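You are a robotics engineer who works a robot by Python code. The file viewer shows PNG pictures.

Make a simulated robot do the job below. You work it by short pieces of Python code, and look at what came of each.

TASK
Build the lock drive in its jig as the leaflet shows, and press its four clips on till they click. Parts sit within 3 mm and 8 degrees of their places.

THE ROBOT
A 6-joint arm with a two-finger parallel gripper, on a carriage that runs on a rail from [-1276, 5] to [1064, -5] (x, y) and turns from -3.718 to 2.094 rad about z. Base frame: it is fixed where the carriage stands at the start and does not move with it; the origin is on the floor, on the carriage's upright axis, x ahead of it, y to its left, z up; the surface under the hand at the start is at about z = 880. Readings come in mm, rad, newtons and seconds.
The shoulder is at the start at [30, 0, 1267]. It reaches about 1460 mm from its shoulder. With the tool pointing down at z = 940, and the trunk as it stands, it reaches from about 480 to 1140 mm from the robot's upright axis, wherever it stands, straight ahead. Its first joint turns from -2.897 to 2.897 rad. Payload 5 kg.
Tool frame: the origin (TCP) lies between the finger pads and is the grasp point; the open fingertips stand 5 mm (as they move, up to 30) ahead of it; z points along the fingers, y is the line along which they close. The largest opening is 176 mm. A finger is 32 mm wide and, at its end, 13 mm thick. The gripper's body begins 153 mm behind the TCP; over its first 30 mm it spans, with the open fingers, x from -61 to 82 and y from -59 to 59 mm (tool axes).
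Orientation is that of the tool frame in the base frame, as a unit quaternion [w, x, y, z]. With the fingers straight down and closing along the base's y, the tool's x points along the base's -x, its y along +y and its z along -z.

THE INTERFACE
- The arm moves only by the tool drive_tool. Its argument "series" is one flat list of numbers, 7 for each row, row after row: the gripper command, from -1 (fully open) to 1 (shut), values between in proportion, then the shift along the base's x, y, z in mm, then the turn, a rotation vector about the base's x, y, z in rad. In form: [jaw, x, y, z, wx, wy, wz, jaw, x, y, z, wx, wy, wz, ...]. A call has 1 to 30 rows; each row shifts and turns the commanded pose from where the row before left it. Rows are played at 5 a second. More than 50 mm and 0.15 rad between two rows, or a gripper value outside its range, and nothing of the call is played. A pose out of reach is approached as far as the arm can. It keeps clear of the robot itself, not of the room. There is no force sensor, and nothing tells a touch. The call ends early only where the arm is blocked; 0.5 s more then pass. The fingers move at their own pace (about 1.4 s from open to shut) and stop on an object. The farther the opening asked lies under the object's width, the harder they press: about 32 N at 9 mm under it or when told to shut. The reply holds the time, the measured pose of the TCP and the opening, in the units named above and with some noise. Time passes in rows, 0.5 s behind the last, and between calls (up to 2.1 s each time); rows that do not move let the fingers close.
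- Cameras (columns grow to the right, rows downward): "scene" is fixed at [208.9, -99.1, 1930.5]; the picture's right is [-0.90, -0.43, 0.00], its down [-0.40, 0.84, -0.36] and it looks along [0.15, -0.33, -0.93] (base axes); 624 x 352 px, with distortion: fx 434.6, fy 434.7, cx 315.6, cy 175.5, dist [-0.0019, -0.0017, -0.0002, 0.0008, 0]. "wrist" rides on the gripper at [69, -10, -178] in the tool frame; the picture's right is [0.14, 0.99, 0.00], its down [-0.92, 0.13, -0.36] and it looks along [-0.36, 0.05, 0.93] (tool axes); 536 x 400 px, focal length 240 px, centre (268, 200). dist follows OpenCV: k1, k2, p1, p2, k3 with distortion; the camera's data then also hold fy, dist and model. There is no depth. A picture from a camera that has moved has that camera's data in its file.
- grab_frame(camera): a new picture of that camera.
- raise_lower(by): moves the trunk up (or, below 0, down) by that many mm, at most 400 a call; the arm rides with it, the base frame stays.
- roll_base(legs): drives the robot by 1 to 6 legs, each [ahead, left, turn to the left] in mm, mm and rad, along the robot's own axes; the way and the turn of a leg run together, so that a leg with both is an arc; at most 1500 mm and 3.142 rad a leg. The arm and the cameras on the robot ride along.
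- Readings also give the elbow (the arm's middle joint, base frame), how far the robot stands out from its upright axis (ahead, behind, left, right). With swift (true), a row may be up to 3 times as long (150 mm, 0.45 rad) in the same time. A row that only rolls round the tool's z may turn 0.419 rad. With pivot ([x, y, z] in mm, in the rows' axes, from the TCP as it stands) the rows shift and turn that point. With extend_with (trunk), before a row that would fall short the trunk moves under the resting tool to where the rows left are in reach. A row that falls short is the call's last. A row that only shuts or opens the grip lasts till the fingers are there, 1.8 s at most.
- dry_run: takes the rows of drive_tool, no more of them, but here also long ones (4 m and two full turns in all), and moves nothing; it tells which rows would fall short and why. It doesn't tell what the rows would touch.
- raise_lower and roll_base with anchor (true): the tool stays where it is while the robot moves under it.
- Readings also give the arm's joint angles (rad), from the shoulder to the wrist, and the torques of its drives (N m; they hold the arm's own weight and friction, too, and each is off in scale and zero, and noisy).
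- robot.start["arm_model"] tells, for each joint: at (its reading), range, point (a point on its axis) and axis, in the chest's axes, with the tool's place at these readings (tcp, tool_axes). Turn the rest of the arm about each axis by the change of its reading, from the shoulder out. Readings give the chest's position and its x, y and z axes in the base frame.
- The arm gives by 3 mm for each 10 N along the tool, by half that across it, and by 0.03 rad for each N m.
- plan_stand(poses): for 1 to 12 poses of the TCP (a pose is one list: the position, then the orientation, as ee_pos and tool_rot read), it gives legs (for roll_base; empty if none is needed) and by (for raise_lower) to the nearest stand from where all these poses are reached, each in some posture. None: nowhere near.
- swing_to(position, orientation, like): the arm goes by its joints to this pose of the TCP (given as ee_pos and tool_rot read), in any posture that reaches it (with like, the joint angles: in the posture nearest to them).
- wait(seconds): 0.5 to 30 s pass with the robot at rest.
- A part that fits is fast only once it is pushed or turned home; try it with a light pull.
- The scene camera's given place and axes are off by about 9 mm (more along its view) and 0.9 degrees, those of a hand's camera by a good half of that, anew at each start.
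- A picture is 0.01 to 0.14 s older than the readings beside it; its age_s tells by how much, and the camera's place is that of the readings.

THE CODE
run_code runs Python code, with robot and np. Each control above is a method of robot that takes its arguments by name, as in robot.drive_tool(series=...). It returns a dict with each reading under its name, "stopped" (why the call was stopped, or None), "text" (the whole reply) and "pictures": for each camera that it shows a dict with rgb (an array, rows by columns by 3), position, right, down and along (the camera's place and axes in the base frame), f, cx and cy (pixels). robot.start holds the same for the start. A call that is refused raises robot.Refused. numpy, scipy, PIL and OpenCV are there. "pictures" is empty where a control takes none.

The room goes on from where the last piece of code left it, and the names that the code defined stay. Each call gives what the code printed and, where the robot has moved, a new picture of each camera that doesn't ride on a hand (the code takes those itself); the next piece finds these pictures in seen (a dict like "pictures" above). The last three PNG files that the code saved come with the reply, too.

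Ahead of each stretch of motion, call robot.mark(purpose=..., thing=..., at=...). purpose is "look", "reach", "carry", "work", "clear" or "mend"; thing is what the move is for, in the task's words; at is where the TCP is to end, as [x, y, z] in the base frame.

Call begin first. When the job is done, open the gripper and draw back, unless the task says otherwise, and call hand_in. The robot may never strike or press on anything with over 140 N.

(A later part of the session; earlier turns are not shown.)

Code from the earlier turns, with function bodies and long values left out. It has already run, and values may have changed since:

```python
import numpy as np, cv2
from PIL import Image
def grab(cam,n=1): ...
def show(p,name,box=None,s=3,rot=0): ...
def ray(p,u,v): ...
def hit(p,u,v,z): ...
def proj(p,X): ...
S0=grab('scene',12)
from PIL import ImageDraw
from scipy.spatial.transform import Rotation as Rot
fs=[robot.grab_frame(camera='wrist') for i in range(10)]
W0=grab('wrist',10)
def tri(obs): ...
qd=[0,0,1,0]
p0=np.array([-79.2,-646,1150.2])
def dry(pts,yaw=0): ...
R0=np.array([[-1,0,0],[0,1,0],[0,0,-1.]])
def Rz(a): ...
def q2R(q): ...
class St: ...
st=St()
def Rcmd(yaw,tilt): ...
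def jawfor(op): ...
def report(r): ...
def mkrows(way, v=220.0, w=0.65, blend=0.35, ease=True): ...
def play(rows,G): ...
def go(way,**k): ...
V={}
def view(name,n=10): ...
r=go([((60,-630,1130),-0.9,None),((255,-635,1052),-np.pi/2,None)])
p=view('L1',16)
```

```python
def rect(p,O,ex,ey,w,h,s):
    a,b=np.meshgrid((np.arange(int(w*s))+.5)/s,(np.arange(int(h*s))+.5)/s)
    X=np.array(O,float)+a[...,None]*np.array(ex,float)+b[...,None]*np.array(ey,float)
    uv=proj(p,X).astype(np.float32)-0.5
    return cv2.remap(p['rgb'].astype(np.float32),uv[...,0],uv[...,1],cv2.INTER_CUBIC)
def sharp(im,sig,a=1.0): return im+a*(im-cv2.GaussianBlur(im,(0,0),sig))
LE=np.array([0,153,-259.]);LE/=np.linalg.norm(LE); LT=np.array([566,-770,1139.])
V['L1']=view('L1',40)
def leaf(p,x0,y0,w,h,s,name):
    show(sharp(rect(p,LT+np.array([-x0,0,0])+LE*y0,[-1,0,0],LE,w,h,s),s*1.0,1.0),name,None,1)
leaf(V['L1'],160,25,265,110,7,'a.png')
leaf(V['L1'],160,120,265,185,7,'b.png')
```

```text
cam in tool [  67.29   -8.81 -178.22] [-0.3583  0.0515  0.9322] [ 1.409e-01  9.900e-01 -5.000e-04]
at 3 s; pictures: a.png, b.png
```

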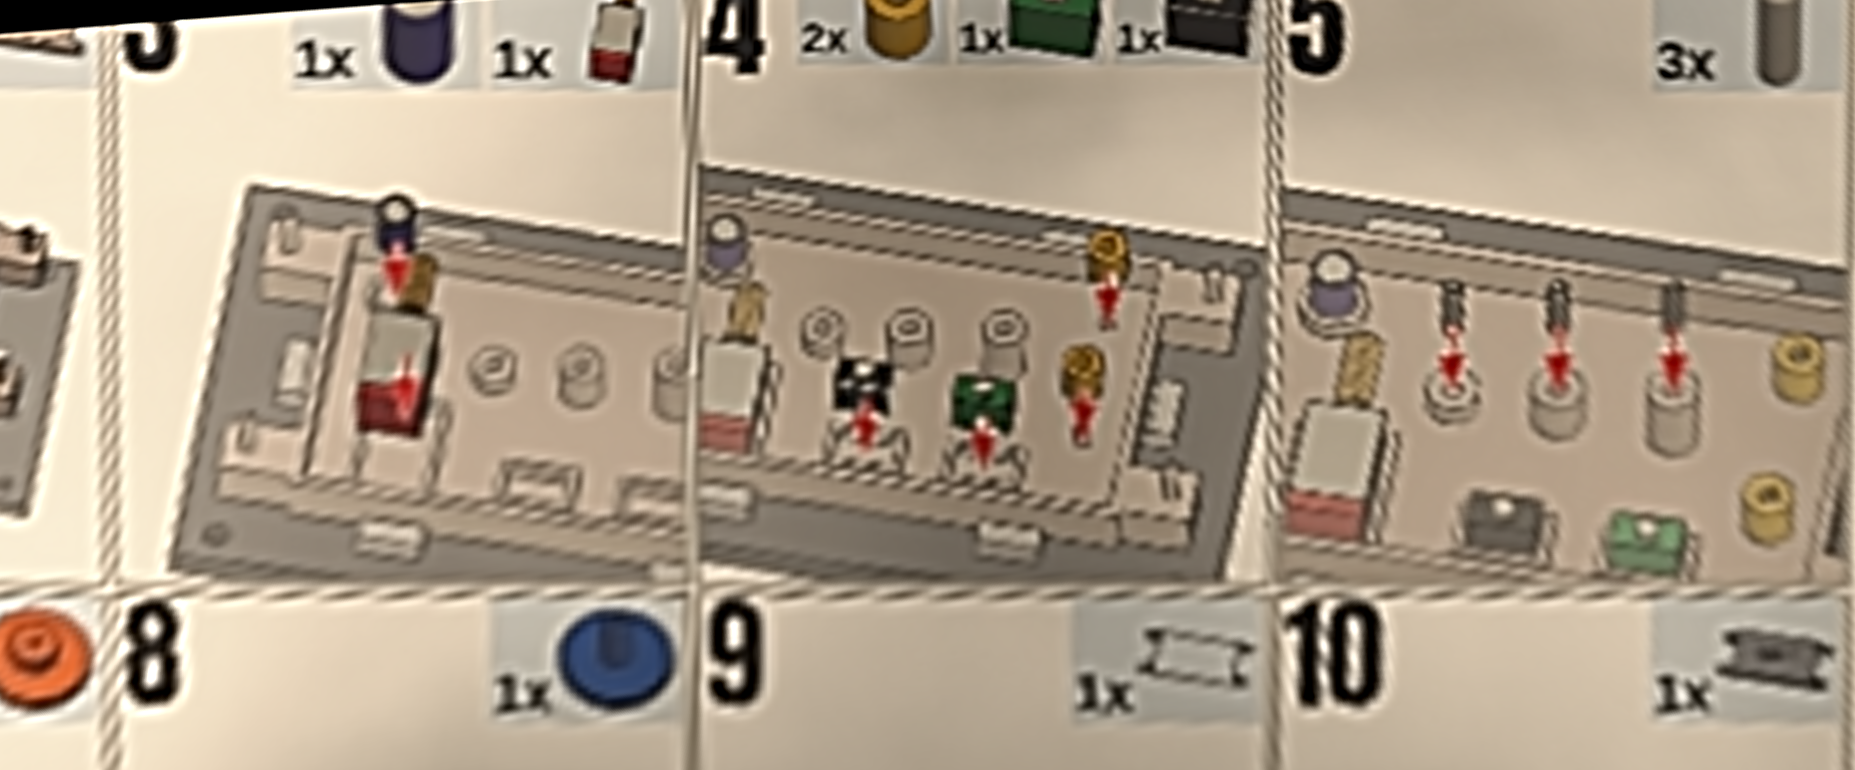

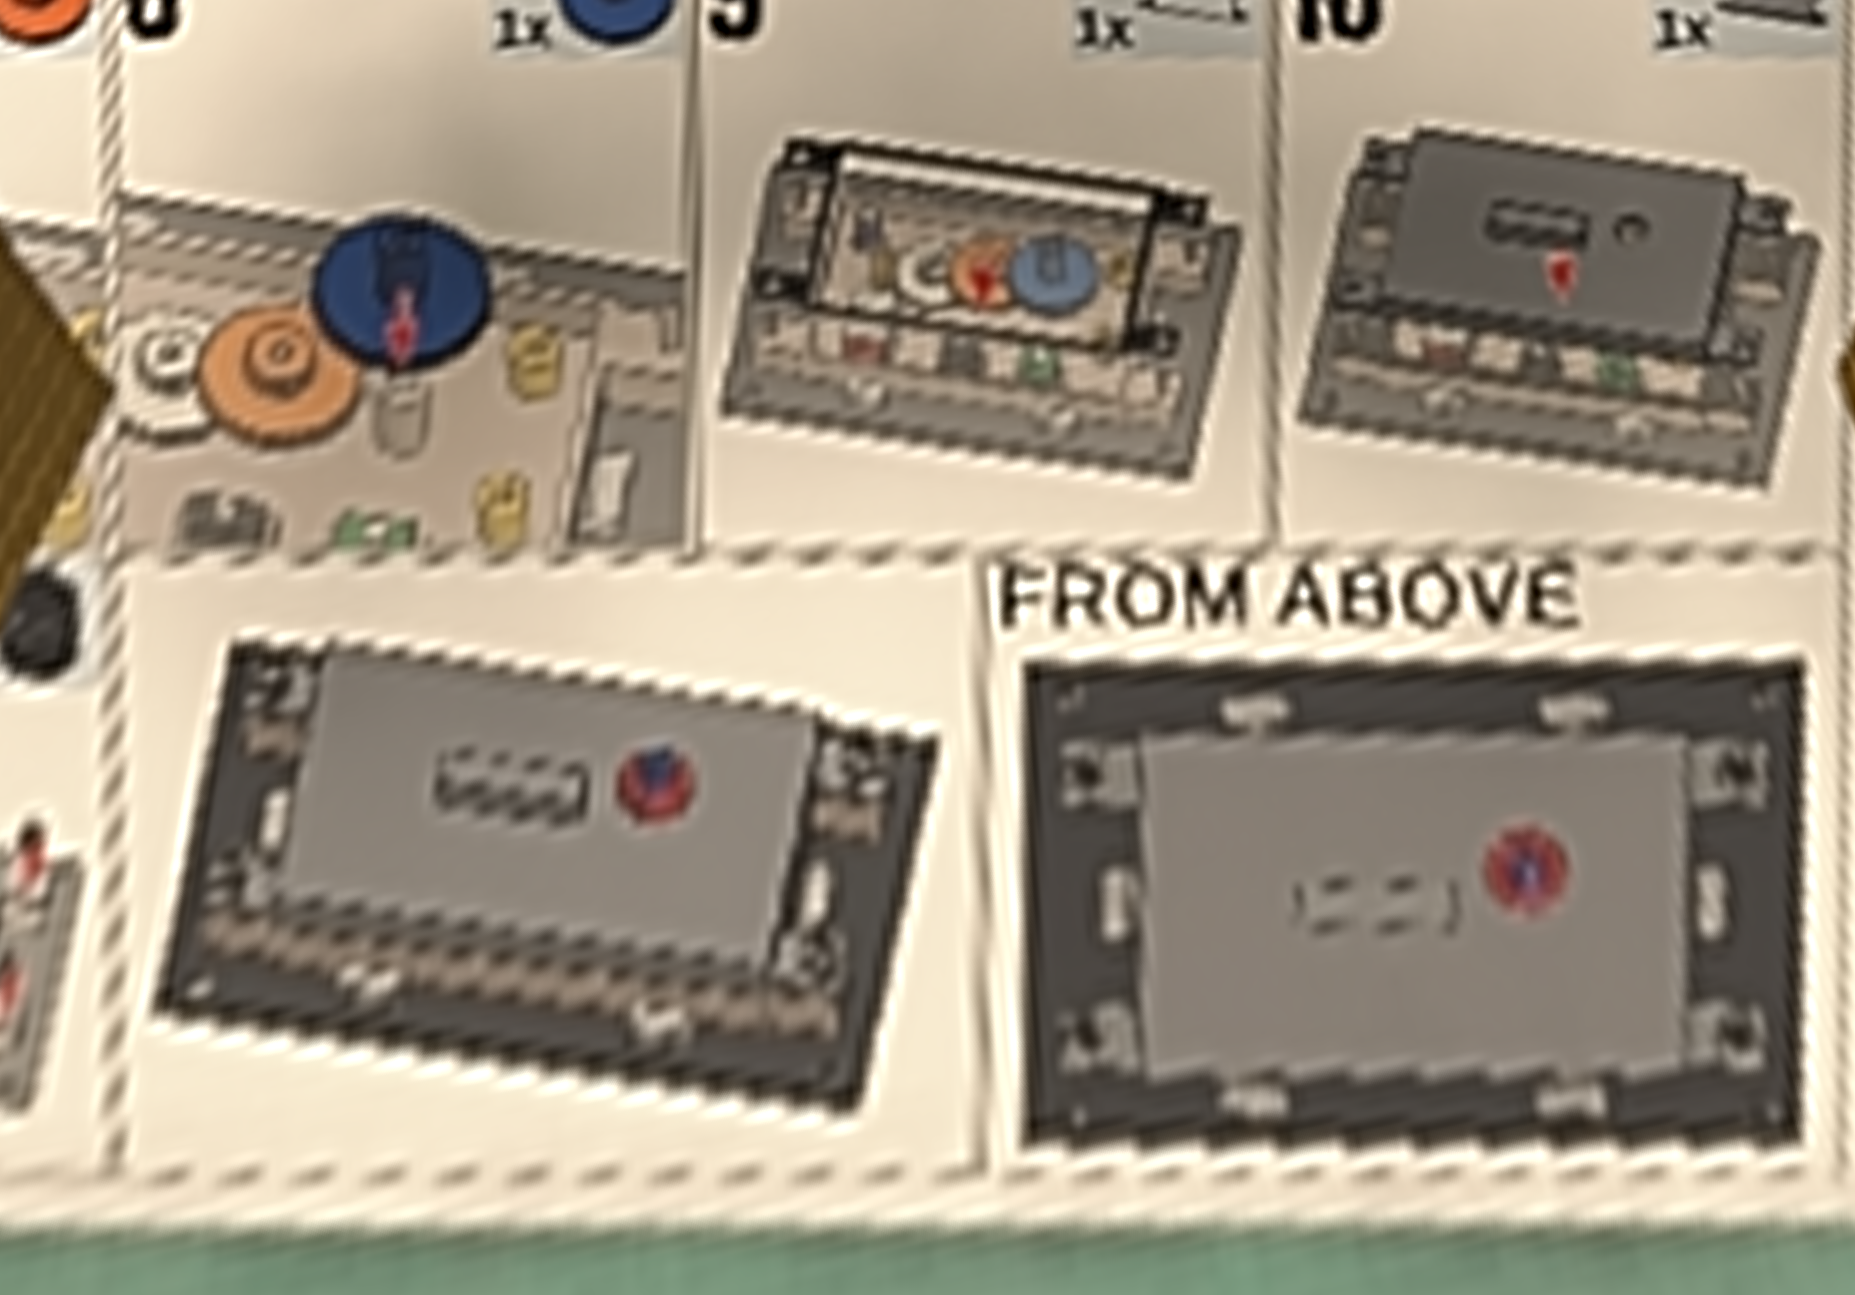

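```python
robot.mark(purpose='look',thing='leaflet',at=[470,-585,1000])
r=go([((470,-585,1000),-np.pi/2,None)])
p=view('L2',30); show(p,'a.png',None,3.4,180)
leaf(V['L2'],0,110,240,195,7,'b.png')
```

```text
t 5.2 pos [472.3, -583.3, 999.1] err [ 2.3  1.7 -0.9] rot err [-0.      0.0085 -0.0014] open 176.2 stopped None
cam in tool [  69.49  -10.82 -179.52] [-0.3587  0.0503  0.9321] [ 1.376e-01  9.904e-01 -6.000e-04]
at 5 s; pictures: scene, a.png, b.png
```

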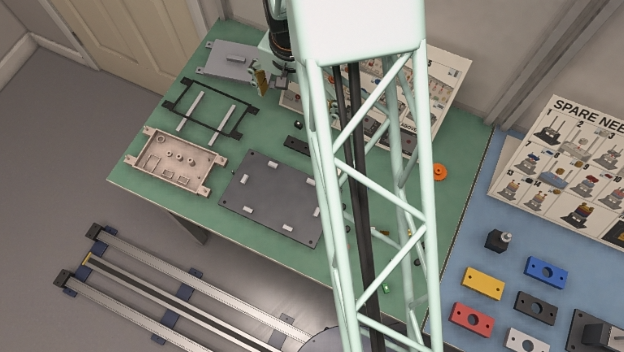

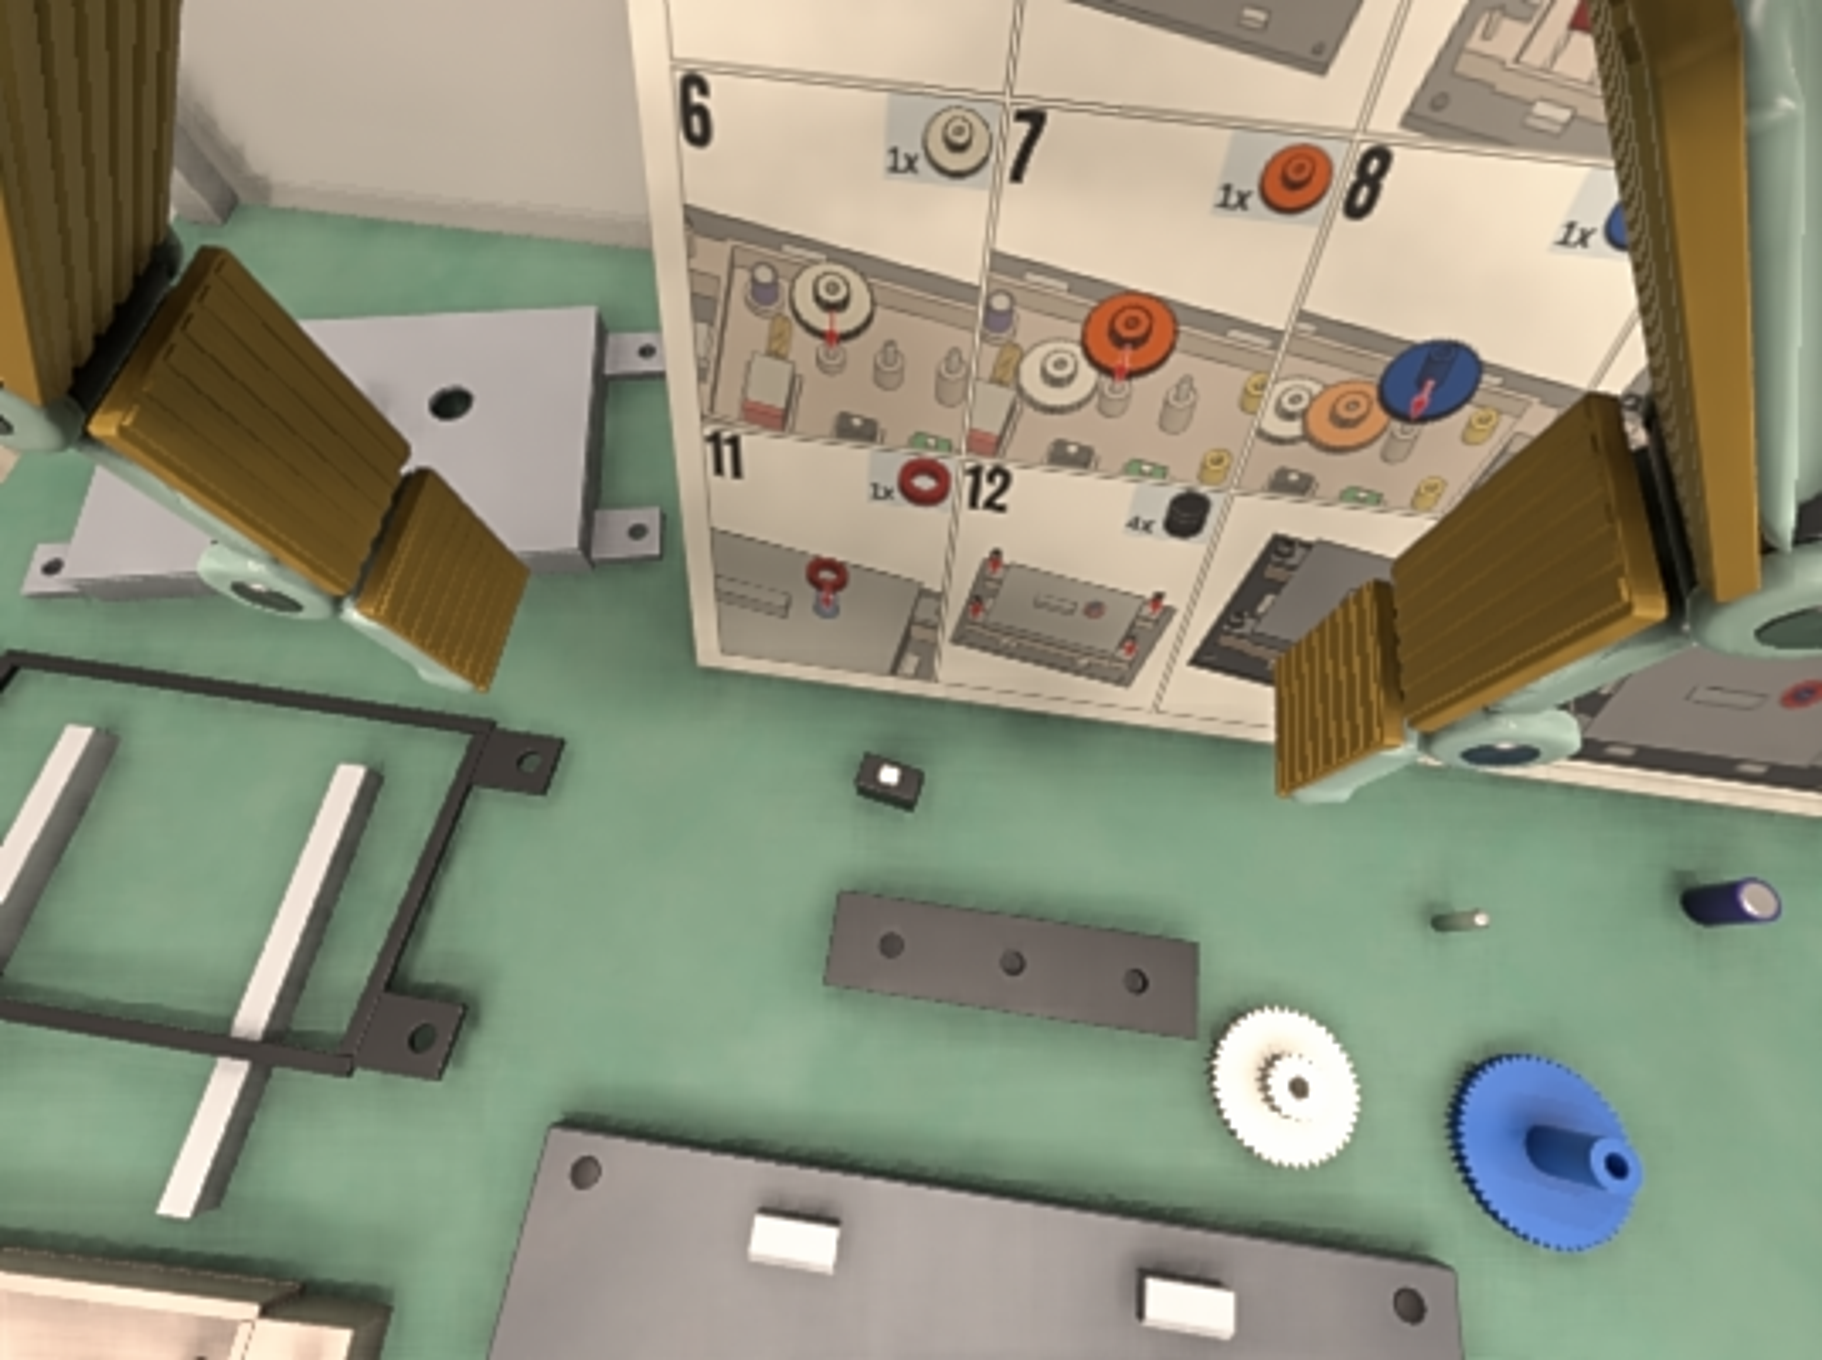

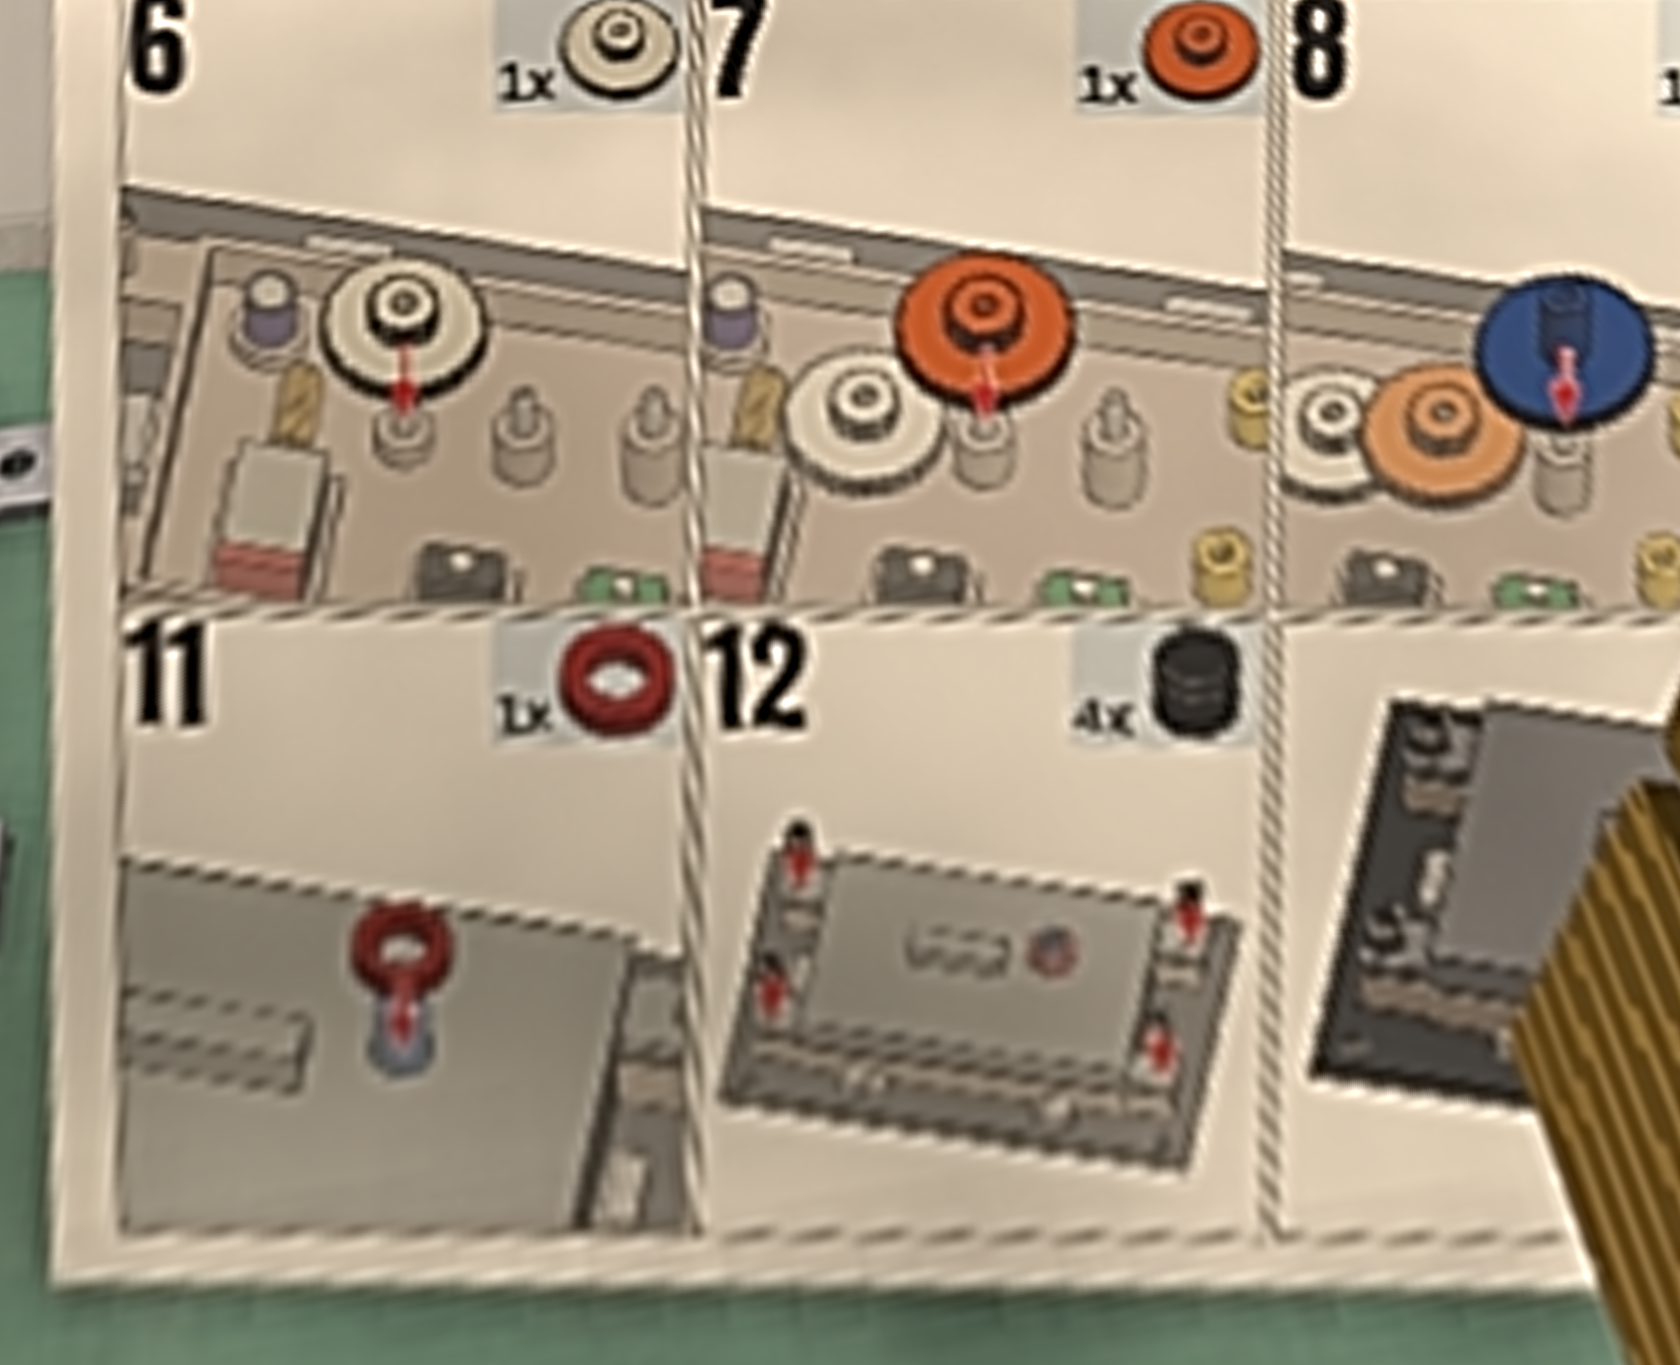

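```python
robot.mark(purpose='reach',thing='housing',at=[690,-475,1060])
r=go([((690,-475,1060),-np.pi,None)])
p=view('H0',20); show(p,'a.png',None,3.4,0)
print(r['text'])
```

```text
t 8.4 pos [689.2, -475.9, 1062.9] err [-0.8 -0.9  2.9] rot err [-0.002 -0.    -0.004] open 176.2 stopped None
cam in tool [  70.46   -9.53 -176.42] [-0.3594  0.0493  0.9319] [0.1392 0.9904 0.0013]
time_s: 8.4
ee_pos: [689.2, -475.9, 1062.9]
tool_rot: [0.001, 1.0, -0.002, 0.0]
opening: 176.2
joint angles: [0.625, 0.735, 0.0, 1.688, -0.002, 0.719, 2.52]
joint torques: [-0.58, -97.71, -0.12, -26.38, 1.01, 0.71, 0.83]
elbow: [410.7, -275.1, 1719.1]
joints allow a turn about the tool's z of: [0.349, -5.411]
trunk travel left (down, up): [-234.0, 116.0]
robot x, y, heading: [0.5, 1.4, -0.001]
stands out: [1295.0, 1506.0, 303.0, 595.0]
chest position: [-0.1, -0.3, 1266.5]
chest axes: [[1.0, 0.0, 0.0002], [0.0, 1.0, 0.0002], [-0.0002, -0.0002, 1.0]]
at 8 s; pictures: scene, a.png
```

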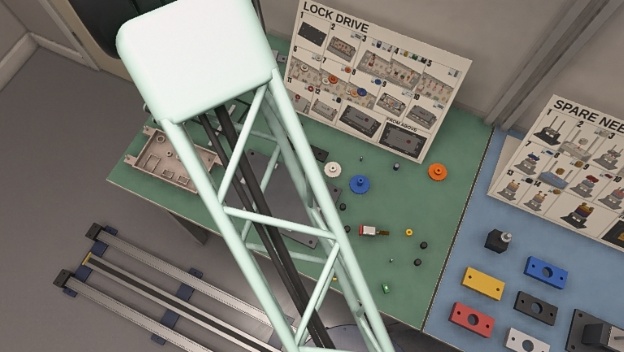

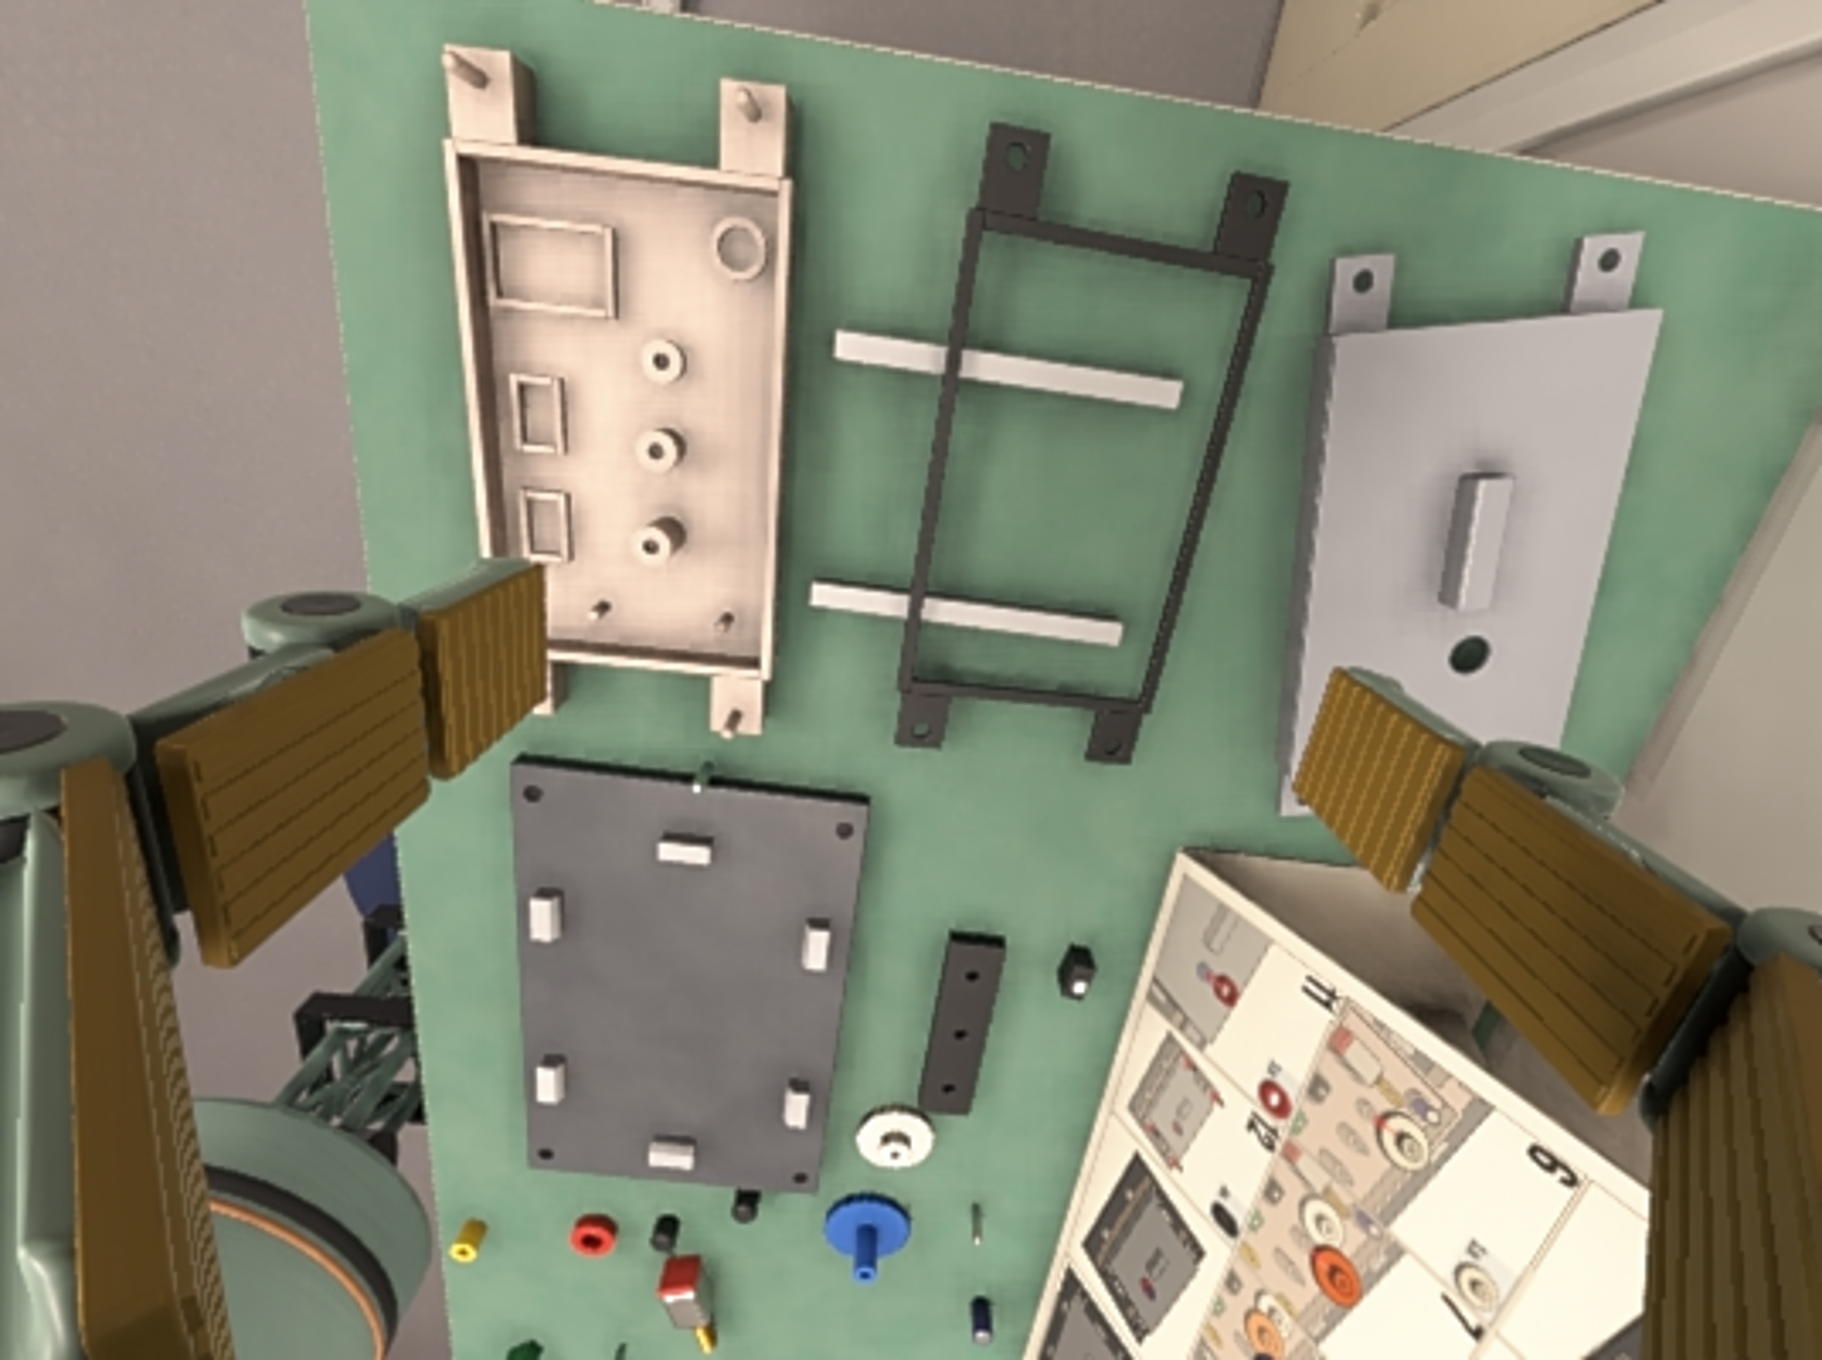

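```python
robot.mark(purpose='reach',thing='housing',at=[690,-475,1060])
r=robot.roll_base(legs=[[1005,-4,0]],anchor=True)
report(r); print(r['text'])
p=view('H1',20); show(p,'a.png',None,3.4,0)
```

```text
t 28.7 pos [694.1, -476.1, 1060.0] err [ 4.1 -1.1  0. ] rot err [ 0.002 -0.002 -0.   ] open 176.2 stopped None
time_s: 28.7
ee_pos: [694.1, -476.1, 1060.0]
tool_rot: [-0.001, 1.0, 0.0, 0.001]
opening: 176.2
joint angles: [2.204, 0.517, 0.0, 2.224, 0.002, 0.405, 0.935]
joint torques: [0.9, -69.92, 0.83, -15.9, 0.97, 0.28, 0.89]
elbow: [826.3, -293.8, 1807.9]
trunk travel left (down, up): [-234.0, 116.0]
robot x, y, heading: [1007.5, -4.4, -0.002]
stands out: [287.0, 2515.0, 303.0, 591.0]
chest position: [1007.7, -4.8, 1266.5]
chest axes: [[1.0, 0.0007, -0.0001], [-0.0007, 1.0, 0.0], [0.0001, 0.0, 1.0]]
cam in tool [  69.46  -10.26 -179.04] [-0.3581  0.0488  0.9325] [0.1381 0.9904 0.0012]
at 29 s; pictures: scene, a.png
```

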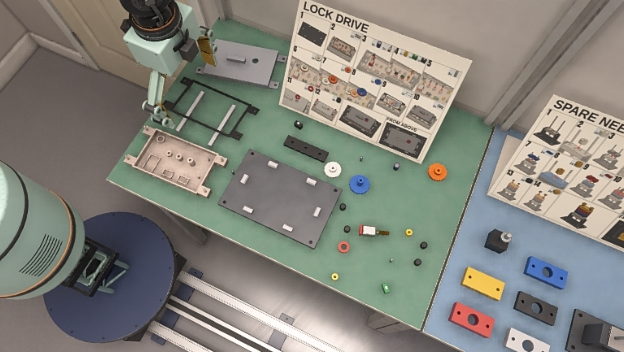

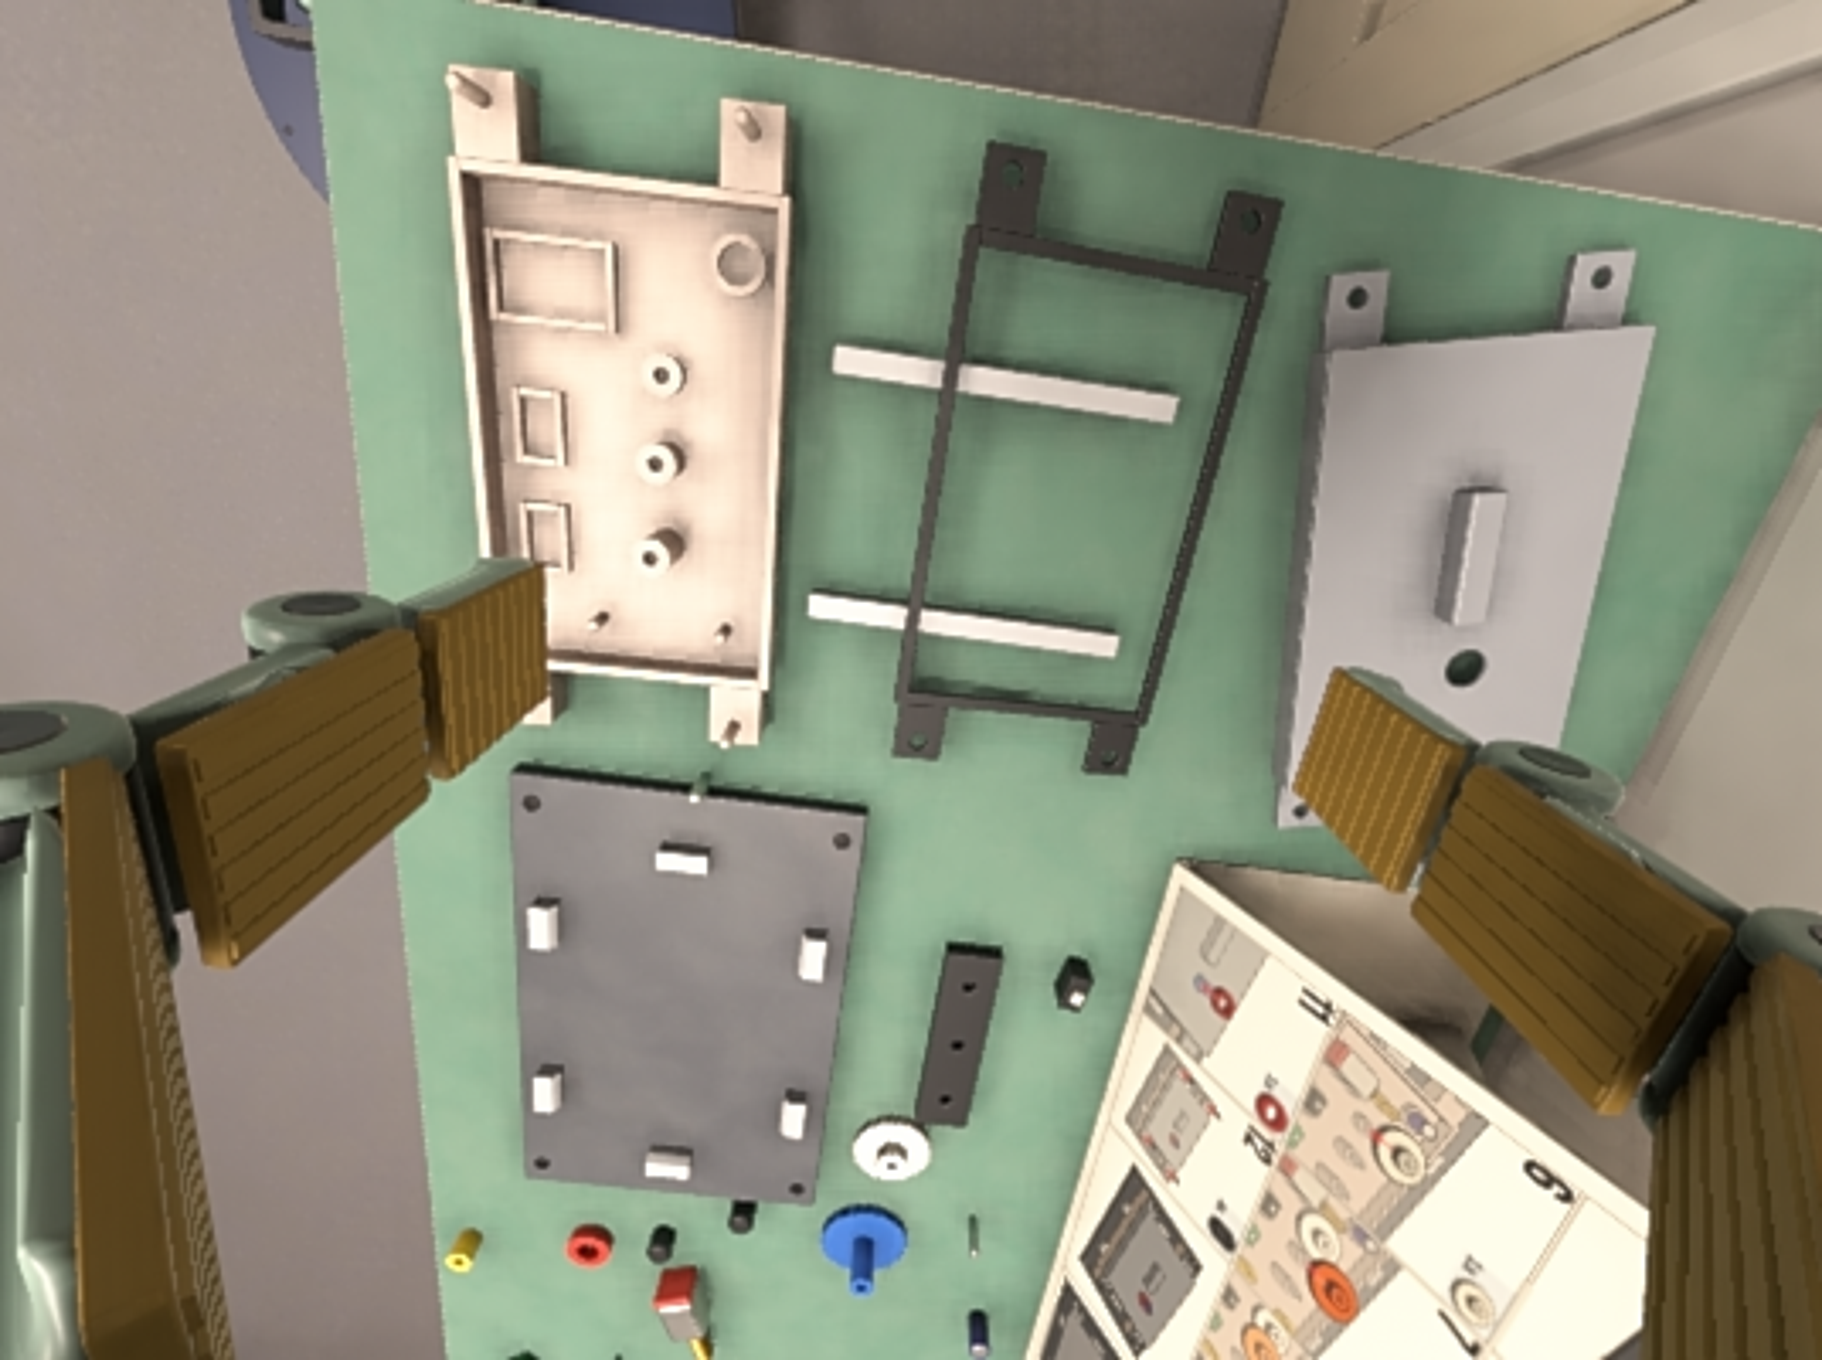

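```python
from scipy.optimize import least_squares
st.p=np.array([694.2,-475.7,1060.2])
V['S']=S0
OB=[]
def add(view,d,s=1,o=(0,0),flip=False,sig=0.4):
    for n,(X,Y) in d.items():
        u,v=X/s+o[0],Y/s+o[1]
        if flip: u,v=536-u,400-v
        OB.append((view,n,u,v,sig))
add('L1',dict(b1=(302,1013),b2=(405,1029),b3=(510,1046),white=(618,1141),blue=(833,1212),pinA=(803,993),cap=(1053,973),orange=(1322,917),jmm=(670,1331),blk=(317,862),LBL=(199,757),LBR=(1196,897),gmm=(27,846)),3.4,flip=True)
add('L2',dict(b1=(891,944),b2=(1012,962),b3=(1135,981),white=(1298,1087),blue=(1615,1164),pinA=(1481,918),cap=(1759,899),jpm=(585,1172),jmm=(1409,1305),blk=(889,775),LBL=(699,664),gmm=(530,762),gmp=(422,1039),ch=(451,402),cmm=(647,351),cmp=(638,531),cpp=(51,566)),3.4,flip=True)
add('H0',dict(b1=(971,975),b2=(959,1033),b3=(947,1087),white=(894,1146),blue=(864,1274),pinA=(976,1240),cap=(983,1334),jpp=(532,793),jpm=(845,830),jmp=(545,1154),jmm=(800,1177),blk=(1080,986),gpp=(1016,155),gpm=(1254,203),gmp=(920,729),gmm=(1112,746),ch=(1469,654),cpp=(1362,280),cpm=(1609,260),s1=(661,361),s2=(656,451),s3=(650,546),LBL=(1180,851),y2=(462,1249),ring=(592,1240),pinB=(697,787)),3.4)
add('H1',dict(b1=(968,987),b2=(957,1045),b3=(945,1099),white=(890,1159),blue=(861,1287),pinA=(973,1252),cap=(979,1348),jpp=(531,803),jpm=(842,840),jmp=(542,1163),jmm=(797,1188),blk=(1077,997),gpp=(1012,173),gpm=(1250,220),gmp=(917,740),gmm=(1108,757),ch=(1465,667),cpp=(1357,297),cpm=(1601,277),s1=(661,374),s2=(656,463),s3=(650,557),LBL=(1176,862),y2=(458,1259),ring=(588,1250),pinB=(695,796)),3.4)
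add('start',dict(orange=(821,692),blue=(946,924),white=(912,977),cap=(850,827),pinA=(854,929),ring=(1163,893),y1=(1088,739),y2=(1269,903),jmm=(985,958),jmp=(1165,978),jpm=(924,1155),jpp=(1082,1169),b3=(873,1018),b2=(864,1052),b1=(856,1085),blk=(794,1097),LBR=(808,743),pinC=(1204,776)),3)
add('S',dict(b1=(157,222),b2=(251,263),b3=(347,305),white=(440,405),blue=(635,491),pinA=(640,335),cap=(887,385),orange=(1179,423),jmm=(458,562),jmp=(284,924),ring=(516,957),y1=(973,855),y2=(453,1167),blk=(199,93),pinC=(853,1050),LBR=(1059,378)),7,(270,110),sig=0.3)
add('S',dict(jpm=(1219,988),jpp=(995,1376),s1=(551,986),s2=(629,1012),s3=(720,1041),ch=(1242,245),cpm=(873,113),cpp=(794,319),cmm=(1468,230),cmp=(1404,439),pinB=(1058,1130),LBL=(1432,596)),8,(100,30),sig=0.3)
def orth(M):
    u,s,vt=np.linalg.svd(M); return u@vt
def camR(p): return orth(np.stack([p['right'],p['down'],p['along']],1))
for k,p in V.items(): p['raw']=(np.array(p['position']),camR(p))
def nominal():
    ws=[p for p in V.values() if 'tp' in p]
    c=(np.sum([p['tR'].T@(p['raw'][0]-p['tp']) for p in ws],0)+np.array([69,-10,-178])*12)/(len(ws)+12)
    Rm=orth(np.sum([p['tR'].T@p['raw'][1] for p in ws],0)); return c,Rm
cN,RN=nominal(); mount=np.zeros(6)
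def rv(x): return cv2.Rodrigues(np.asarray(x,float))[0]
def lg(R): return Rot.from_matrix(R).as_rotvec()
def setcam(p,pos,R):
    p['position']=pos;p['right'],p['down'],p['along']=R.T
def toolprior(p):
    R2=p['raw'][1]@RN.T; t2=p['raw'][0]-R2@cN
    return (p['tp']+t2)/2,orth(p['tR']+R2),t2,R2
PT={}
def BA():
    global mount
    views=sorted({o[0] for o in OB}); names=sorted({o[1] for o in OB})
    names=[n for n in names if sum(o[1]==n for o in OB)>1]; ob=[o for o in OB if o[1] in names]
    X0=[tri([(V[o[0]],o[2],o[3]) for o in ob if o[1]==n])[0] for n in names]
    pri={k:toolprior(V[k]) for k in views if 'tp' in V[k]}
    vi=np.array([views.index(o[0]) for o in ob]); ni=np.array([names.index(o[1]) for o in ob]); uv=np.array([o[2:4] for o in ob]); sg=np.array([o[4] for o in ob])
    K=np.array([[V[k]['f'],V[k]['cx'],V[k]['cy']] for k in views])[vi]
    def cams(x):
        C=[];Rs=[]
        for i,k in enumerate(views):
            d=x[6+6*i:12+6*i]
            if k in pri:
                t=pri[k][0]+d[:3];R=rv(d[3:])@pri[k][1]; V[k]['T']=(t,R)
                C.append(t+R@(cN+x[:3]));Rs.append(R@rv(x[3:6])@RN)
            else: C.append(V[k]['raw'][0]+d[:3]);Rs.append(rv(d[3:])@V[k]['raw'][1])
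        return np.array(C),np.array(Rs)
    n0=6+6*len(views)
    def f(x):
        C,Rs=cams(x);X=x[n0:].reshape(-1,3)
        c=np.einsum('ij,ijk->ik',X[ni]-C[vi],Rs[vi]); e=(c[:,:2]/c[:,2:]*K[:,:1]+K[:,1:]-uv)/sg[:,None]
        pr=[x[:3]/4,x[3:6]/0.008]
        for i,k in enumerate(views):
            d=x[6+6*i:12+6*i]; pr+= [d[:3]/0.6,d[3:]/0.0013] if k in pri else [d[:3]/10,d[3:]/0.015]
        return np.r_[e.ravel(),np.concatenate(pr)]
    s=least_squares(f,np.r_[np.zeros(n0),np.ravel(X0)],loss='soft_l1',f_scale=2,x_scale='jac')
    x=s.x;mount=x[:6];C,Rs=cams(x); sd=np.sqrt(np.diag(np.linalg.inv(s.jac.T@s.jac)))
    print('mount',mount.round(4),sd[:6].round(4)); e=f(x)[:2*len(ob)].reshape(-1,2); print('rms',e.std(),[(o[0],o[1],ee.round(1)) for o,ee in zip(ob,e) if abs(ee).max()>2.5])
    for i,k in enumerate(views):
        setcam(V[k],C[i],Rs[i])
        if k in pri:
            t,R=V[k]['T']; print(k,'vs ee',(t-V[k]['tp']).round(1),lg(R@V[k]['tR'].T).round(4),'vs cam',(t-pri[k][2]).round(1),lg(R@pri[k][3].T).round(4))
        else: print(k,x[6+6*i:12+6*i].round(4))
    for i,n in enumerate(names): PT[n]=x[n0+3*i:n0+3*i+3]
np.set_printoptions(suppress=True,linewidth=200)
BA()
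for n in PT: print(n,PT[n].round(1))
```

```text
mount [-2.0552 -6.4601  1.6267 -0.0005 -0.0015  0.0013] [0.7404 0.8444 3.9272 0.0015 0.0013 0.0018]
rms 0.5235484213545896 []
H0 vs ee [ 0.9  0.4 -1.1] [0.0008 0.0023 0.0013] vs cam [-0.5  0.6  0.5] [-0.0003  0.0018  0.0009]
H1 vs ee [ 0.2 -0.1  1.3] [-0.0001 -0.0021 -0.0001] vs cam [-0.4 -0.8  0.4] [-0.0014 -0.001   0.0004]
L1 vs ee [ 0.9 -0.7 -0.3] [ 0.0003 -0.0003 -0.0003] vs cam [-0.5  0.9 -0.3] [-0.0004  0.0003 -0.0026]
L2 vs ee [-0.8  0.2  0.5] [ 0.0006  0.     -0.0003] vs cam [ 0.1 -0.3 -0.9] [0.0002 0.0007 0.0008]
S [-12.214   10.7016  12.2421  -0.0109   0.0036  -0.0029]
start vs ee [0.3 0.8 0.4] [ 0.0005 -0.001  -0.0006] vs cam [-0.2 -0.8 -0.3] [-0.0005  0.0007  0.0004]
LBL [ 549.6 -622.   891.1]
LBR [ 128.6 -621.   891.8]
b1 [ 463.1 -531.7  896. ]
b2 [ 423.2 -531.7  895.7]
b3 [ 383.  -531.3  895.2]
blk [ 471.9 -585.5  905.6]
blue [ 254.  -500.2  916.9]
cap [ 185.8 -583.5  905.3]
ch [ 672.  -715.7  904.4]
cmm [ 606.5 -764.6  891.6]
cmp [ 587.7 -675.6  889.8]
cpm [ 827.5 -716.   892.9]
cpp [ 808.3 -626.1  892.7]
gmm [ 601.6 -576.2  890.5]
gmp [ 602.6 -484.3  900.2]
gpm [ 827.9 -578.2  891.9]
gpp [ 821.7 -484.1  936.3]
jmm [ 303.  -455.   896.8]
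jmp [ 303.1 -306.7  897.5]
jpm [ 543.6 -455.9  898. ]
jpp [ 543.6 -307.2  897.6]
orange [  82.6 -618.7  900.4]
pinA [ 277.2 -564.3  906.7]
pinB [ 563.2 -386.5  906.8]
pinC [ 107.9 -347.5  907. ]
ring [ 224.7 -331.4  892.5]
s1 [ 743.7 -362.9  895.7]
s2 [ 710.6 -364.1  904.4]
s3 [ 674.4 -365.2  913.5]
white [ 333.6 -507.   897. ]
y1 [  94.1 -431.3  899.8]
y2 [ 215.8 -254.8  899.4]
at 29 s; pictures: none, as the robot has not moved
```

```python
def zoom(p,box,s,name=None,pts=None,lines=None,gain=1.0,tick=10):
    im=np.clip((np.clip(p['rgb'],0,255)/255)**(1/gain)*255,0,255).astype(np.float32)
    x0,y0,x1,y1=[int(b) for b in box]
    a,b=np.meshgrid(x0+(np.arange((x1-x0)*s)+.5)/s-.5,y0+(np.arange((y1-y0)*s)+.5)/s-.5)
    im=cv2.remap(im,a.astype(np.float32),b.astype(np.float32),cv2.INTER_CUBIC)
    I=Image.fromarray(np.clip(im,0,255).astype(np.uint8)); d=ImageDraw.Draw(I)
    for u in range((x0//tick+1)*tick,x1,tick): d.line([((u-x0)*s,0),((u-x0)*s,8)],fill=(255,255,0)); d.text(((u-x0)*s+2,8),str(u),fill=(255,255,0))
    for v in range((y0//tick+1)*tick,y1,tick): d.line([(0,(v-y0)*s),(8,(v-y0)*s)],fill=(255,255,0)); d.text((10,(v-y0)*s-5),str(v),fill=(255,255,0))
    for L in (lines or []):
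        col=(255,0,255)
        if isinstance(L,tuple): L,col=L
        uv=(proj(p,L)-[x0,y0])*s; d.line([tuple(q) for q in uv],fill=col,width=1)
    if pts is not None:
        for q in (np.atleast_2d(pts)-[x0,y0])*s: d.ellipse([q[0]-1.5,q[1]-1.5,q[0]+1.5,q[1]+1.5],fill=(255,0,0))
    if name: I.save(name)
    return I
def side(Is,name):
    W=sum(I.width for I in Is);H=max(I.height for I in Is);O=Image.new('RGB',(W,H));x=0
    for I in Is: O.paste(I,(x,0));x+=I.width
    O.save(name)
side([zoom(V['L2'],(105,155,180,240),11,gain=1.3),zoom(V['L2'],(370,185,445,270),11,gain=1.3)],'a.png')
side([zoom(V['H1'],(105,155,180,240),11,gain=1.3),zoom(V['H1'],(370,185,445,270),11,gain=1.3)],'b.png')
```

```text
at 29 s; pictures: a.png, b.png
```

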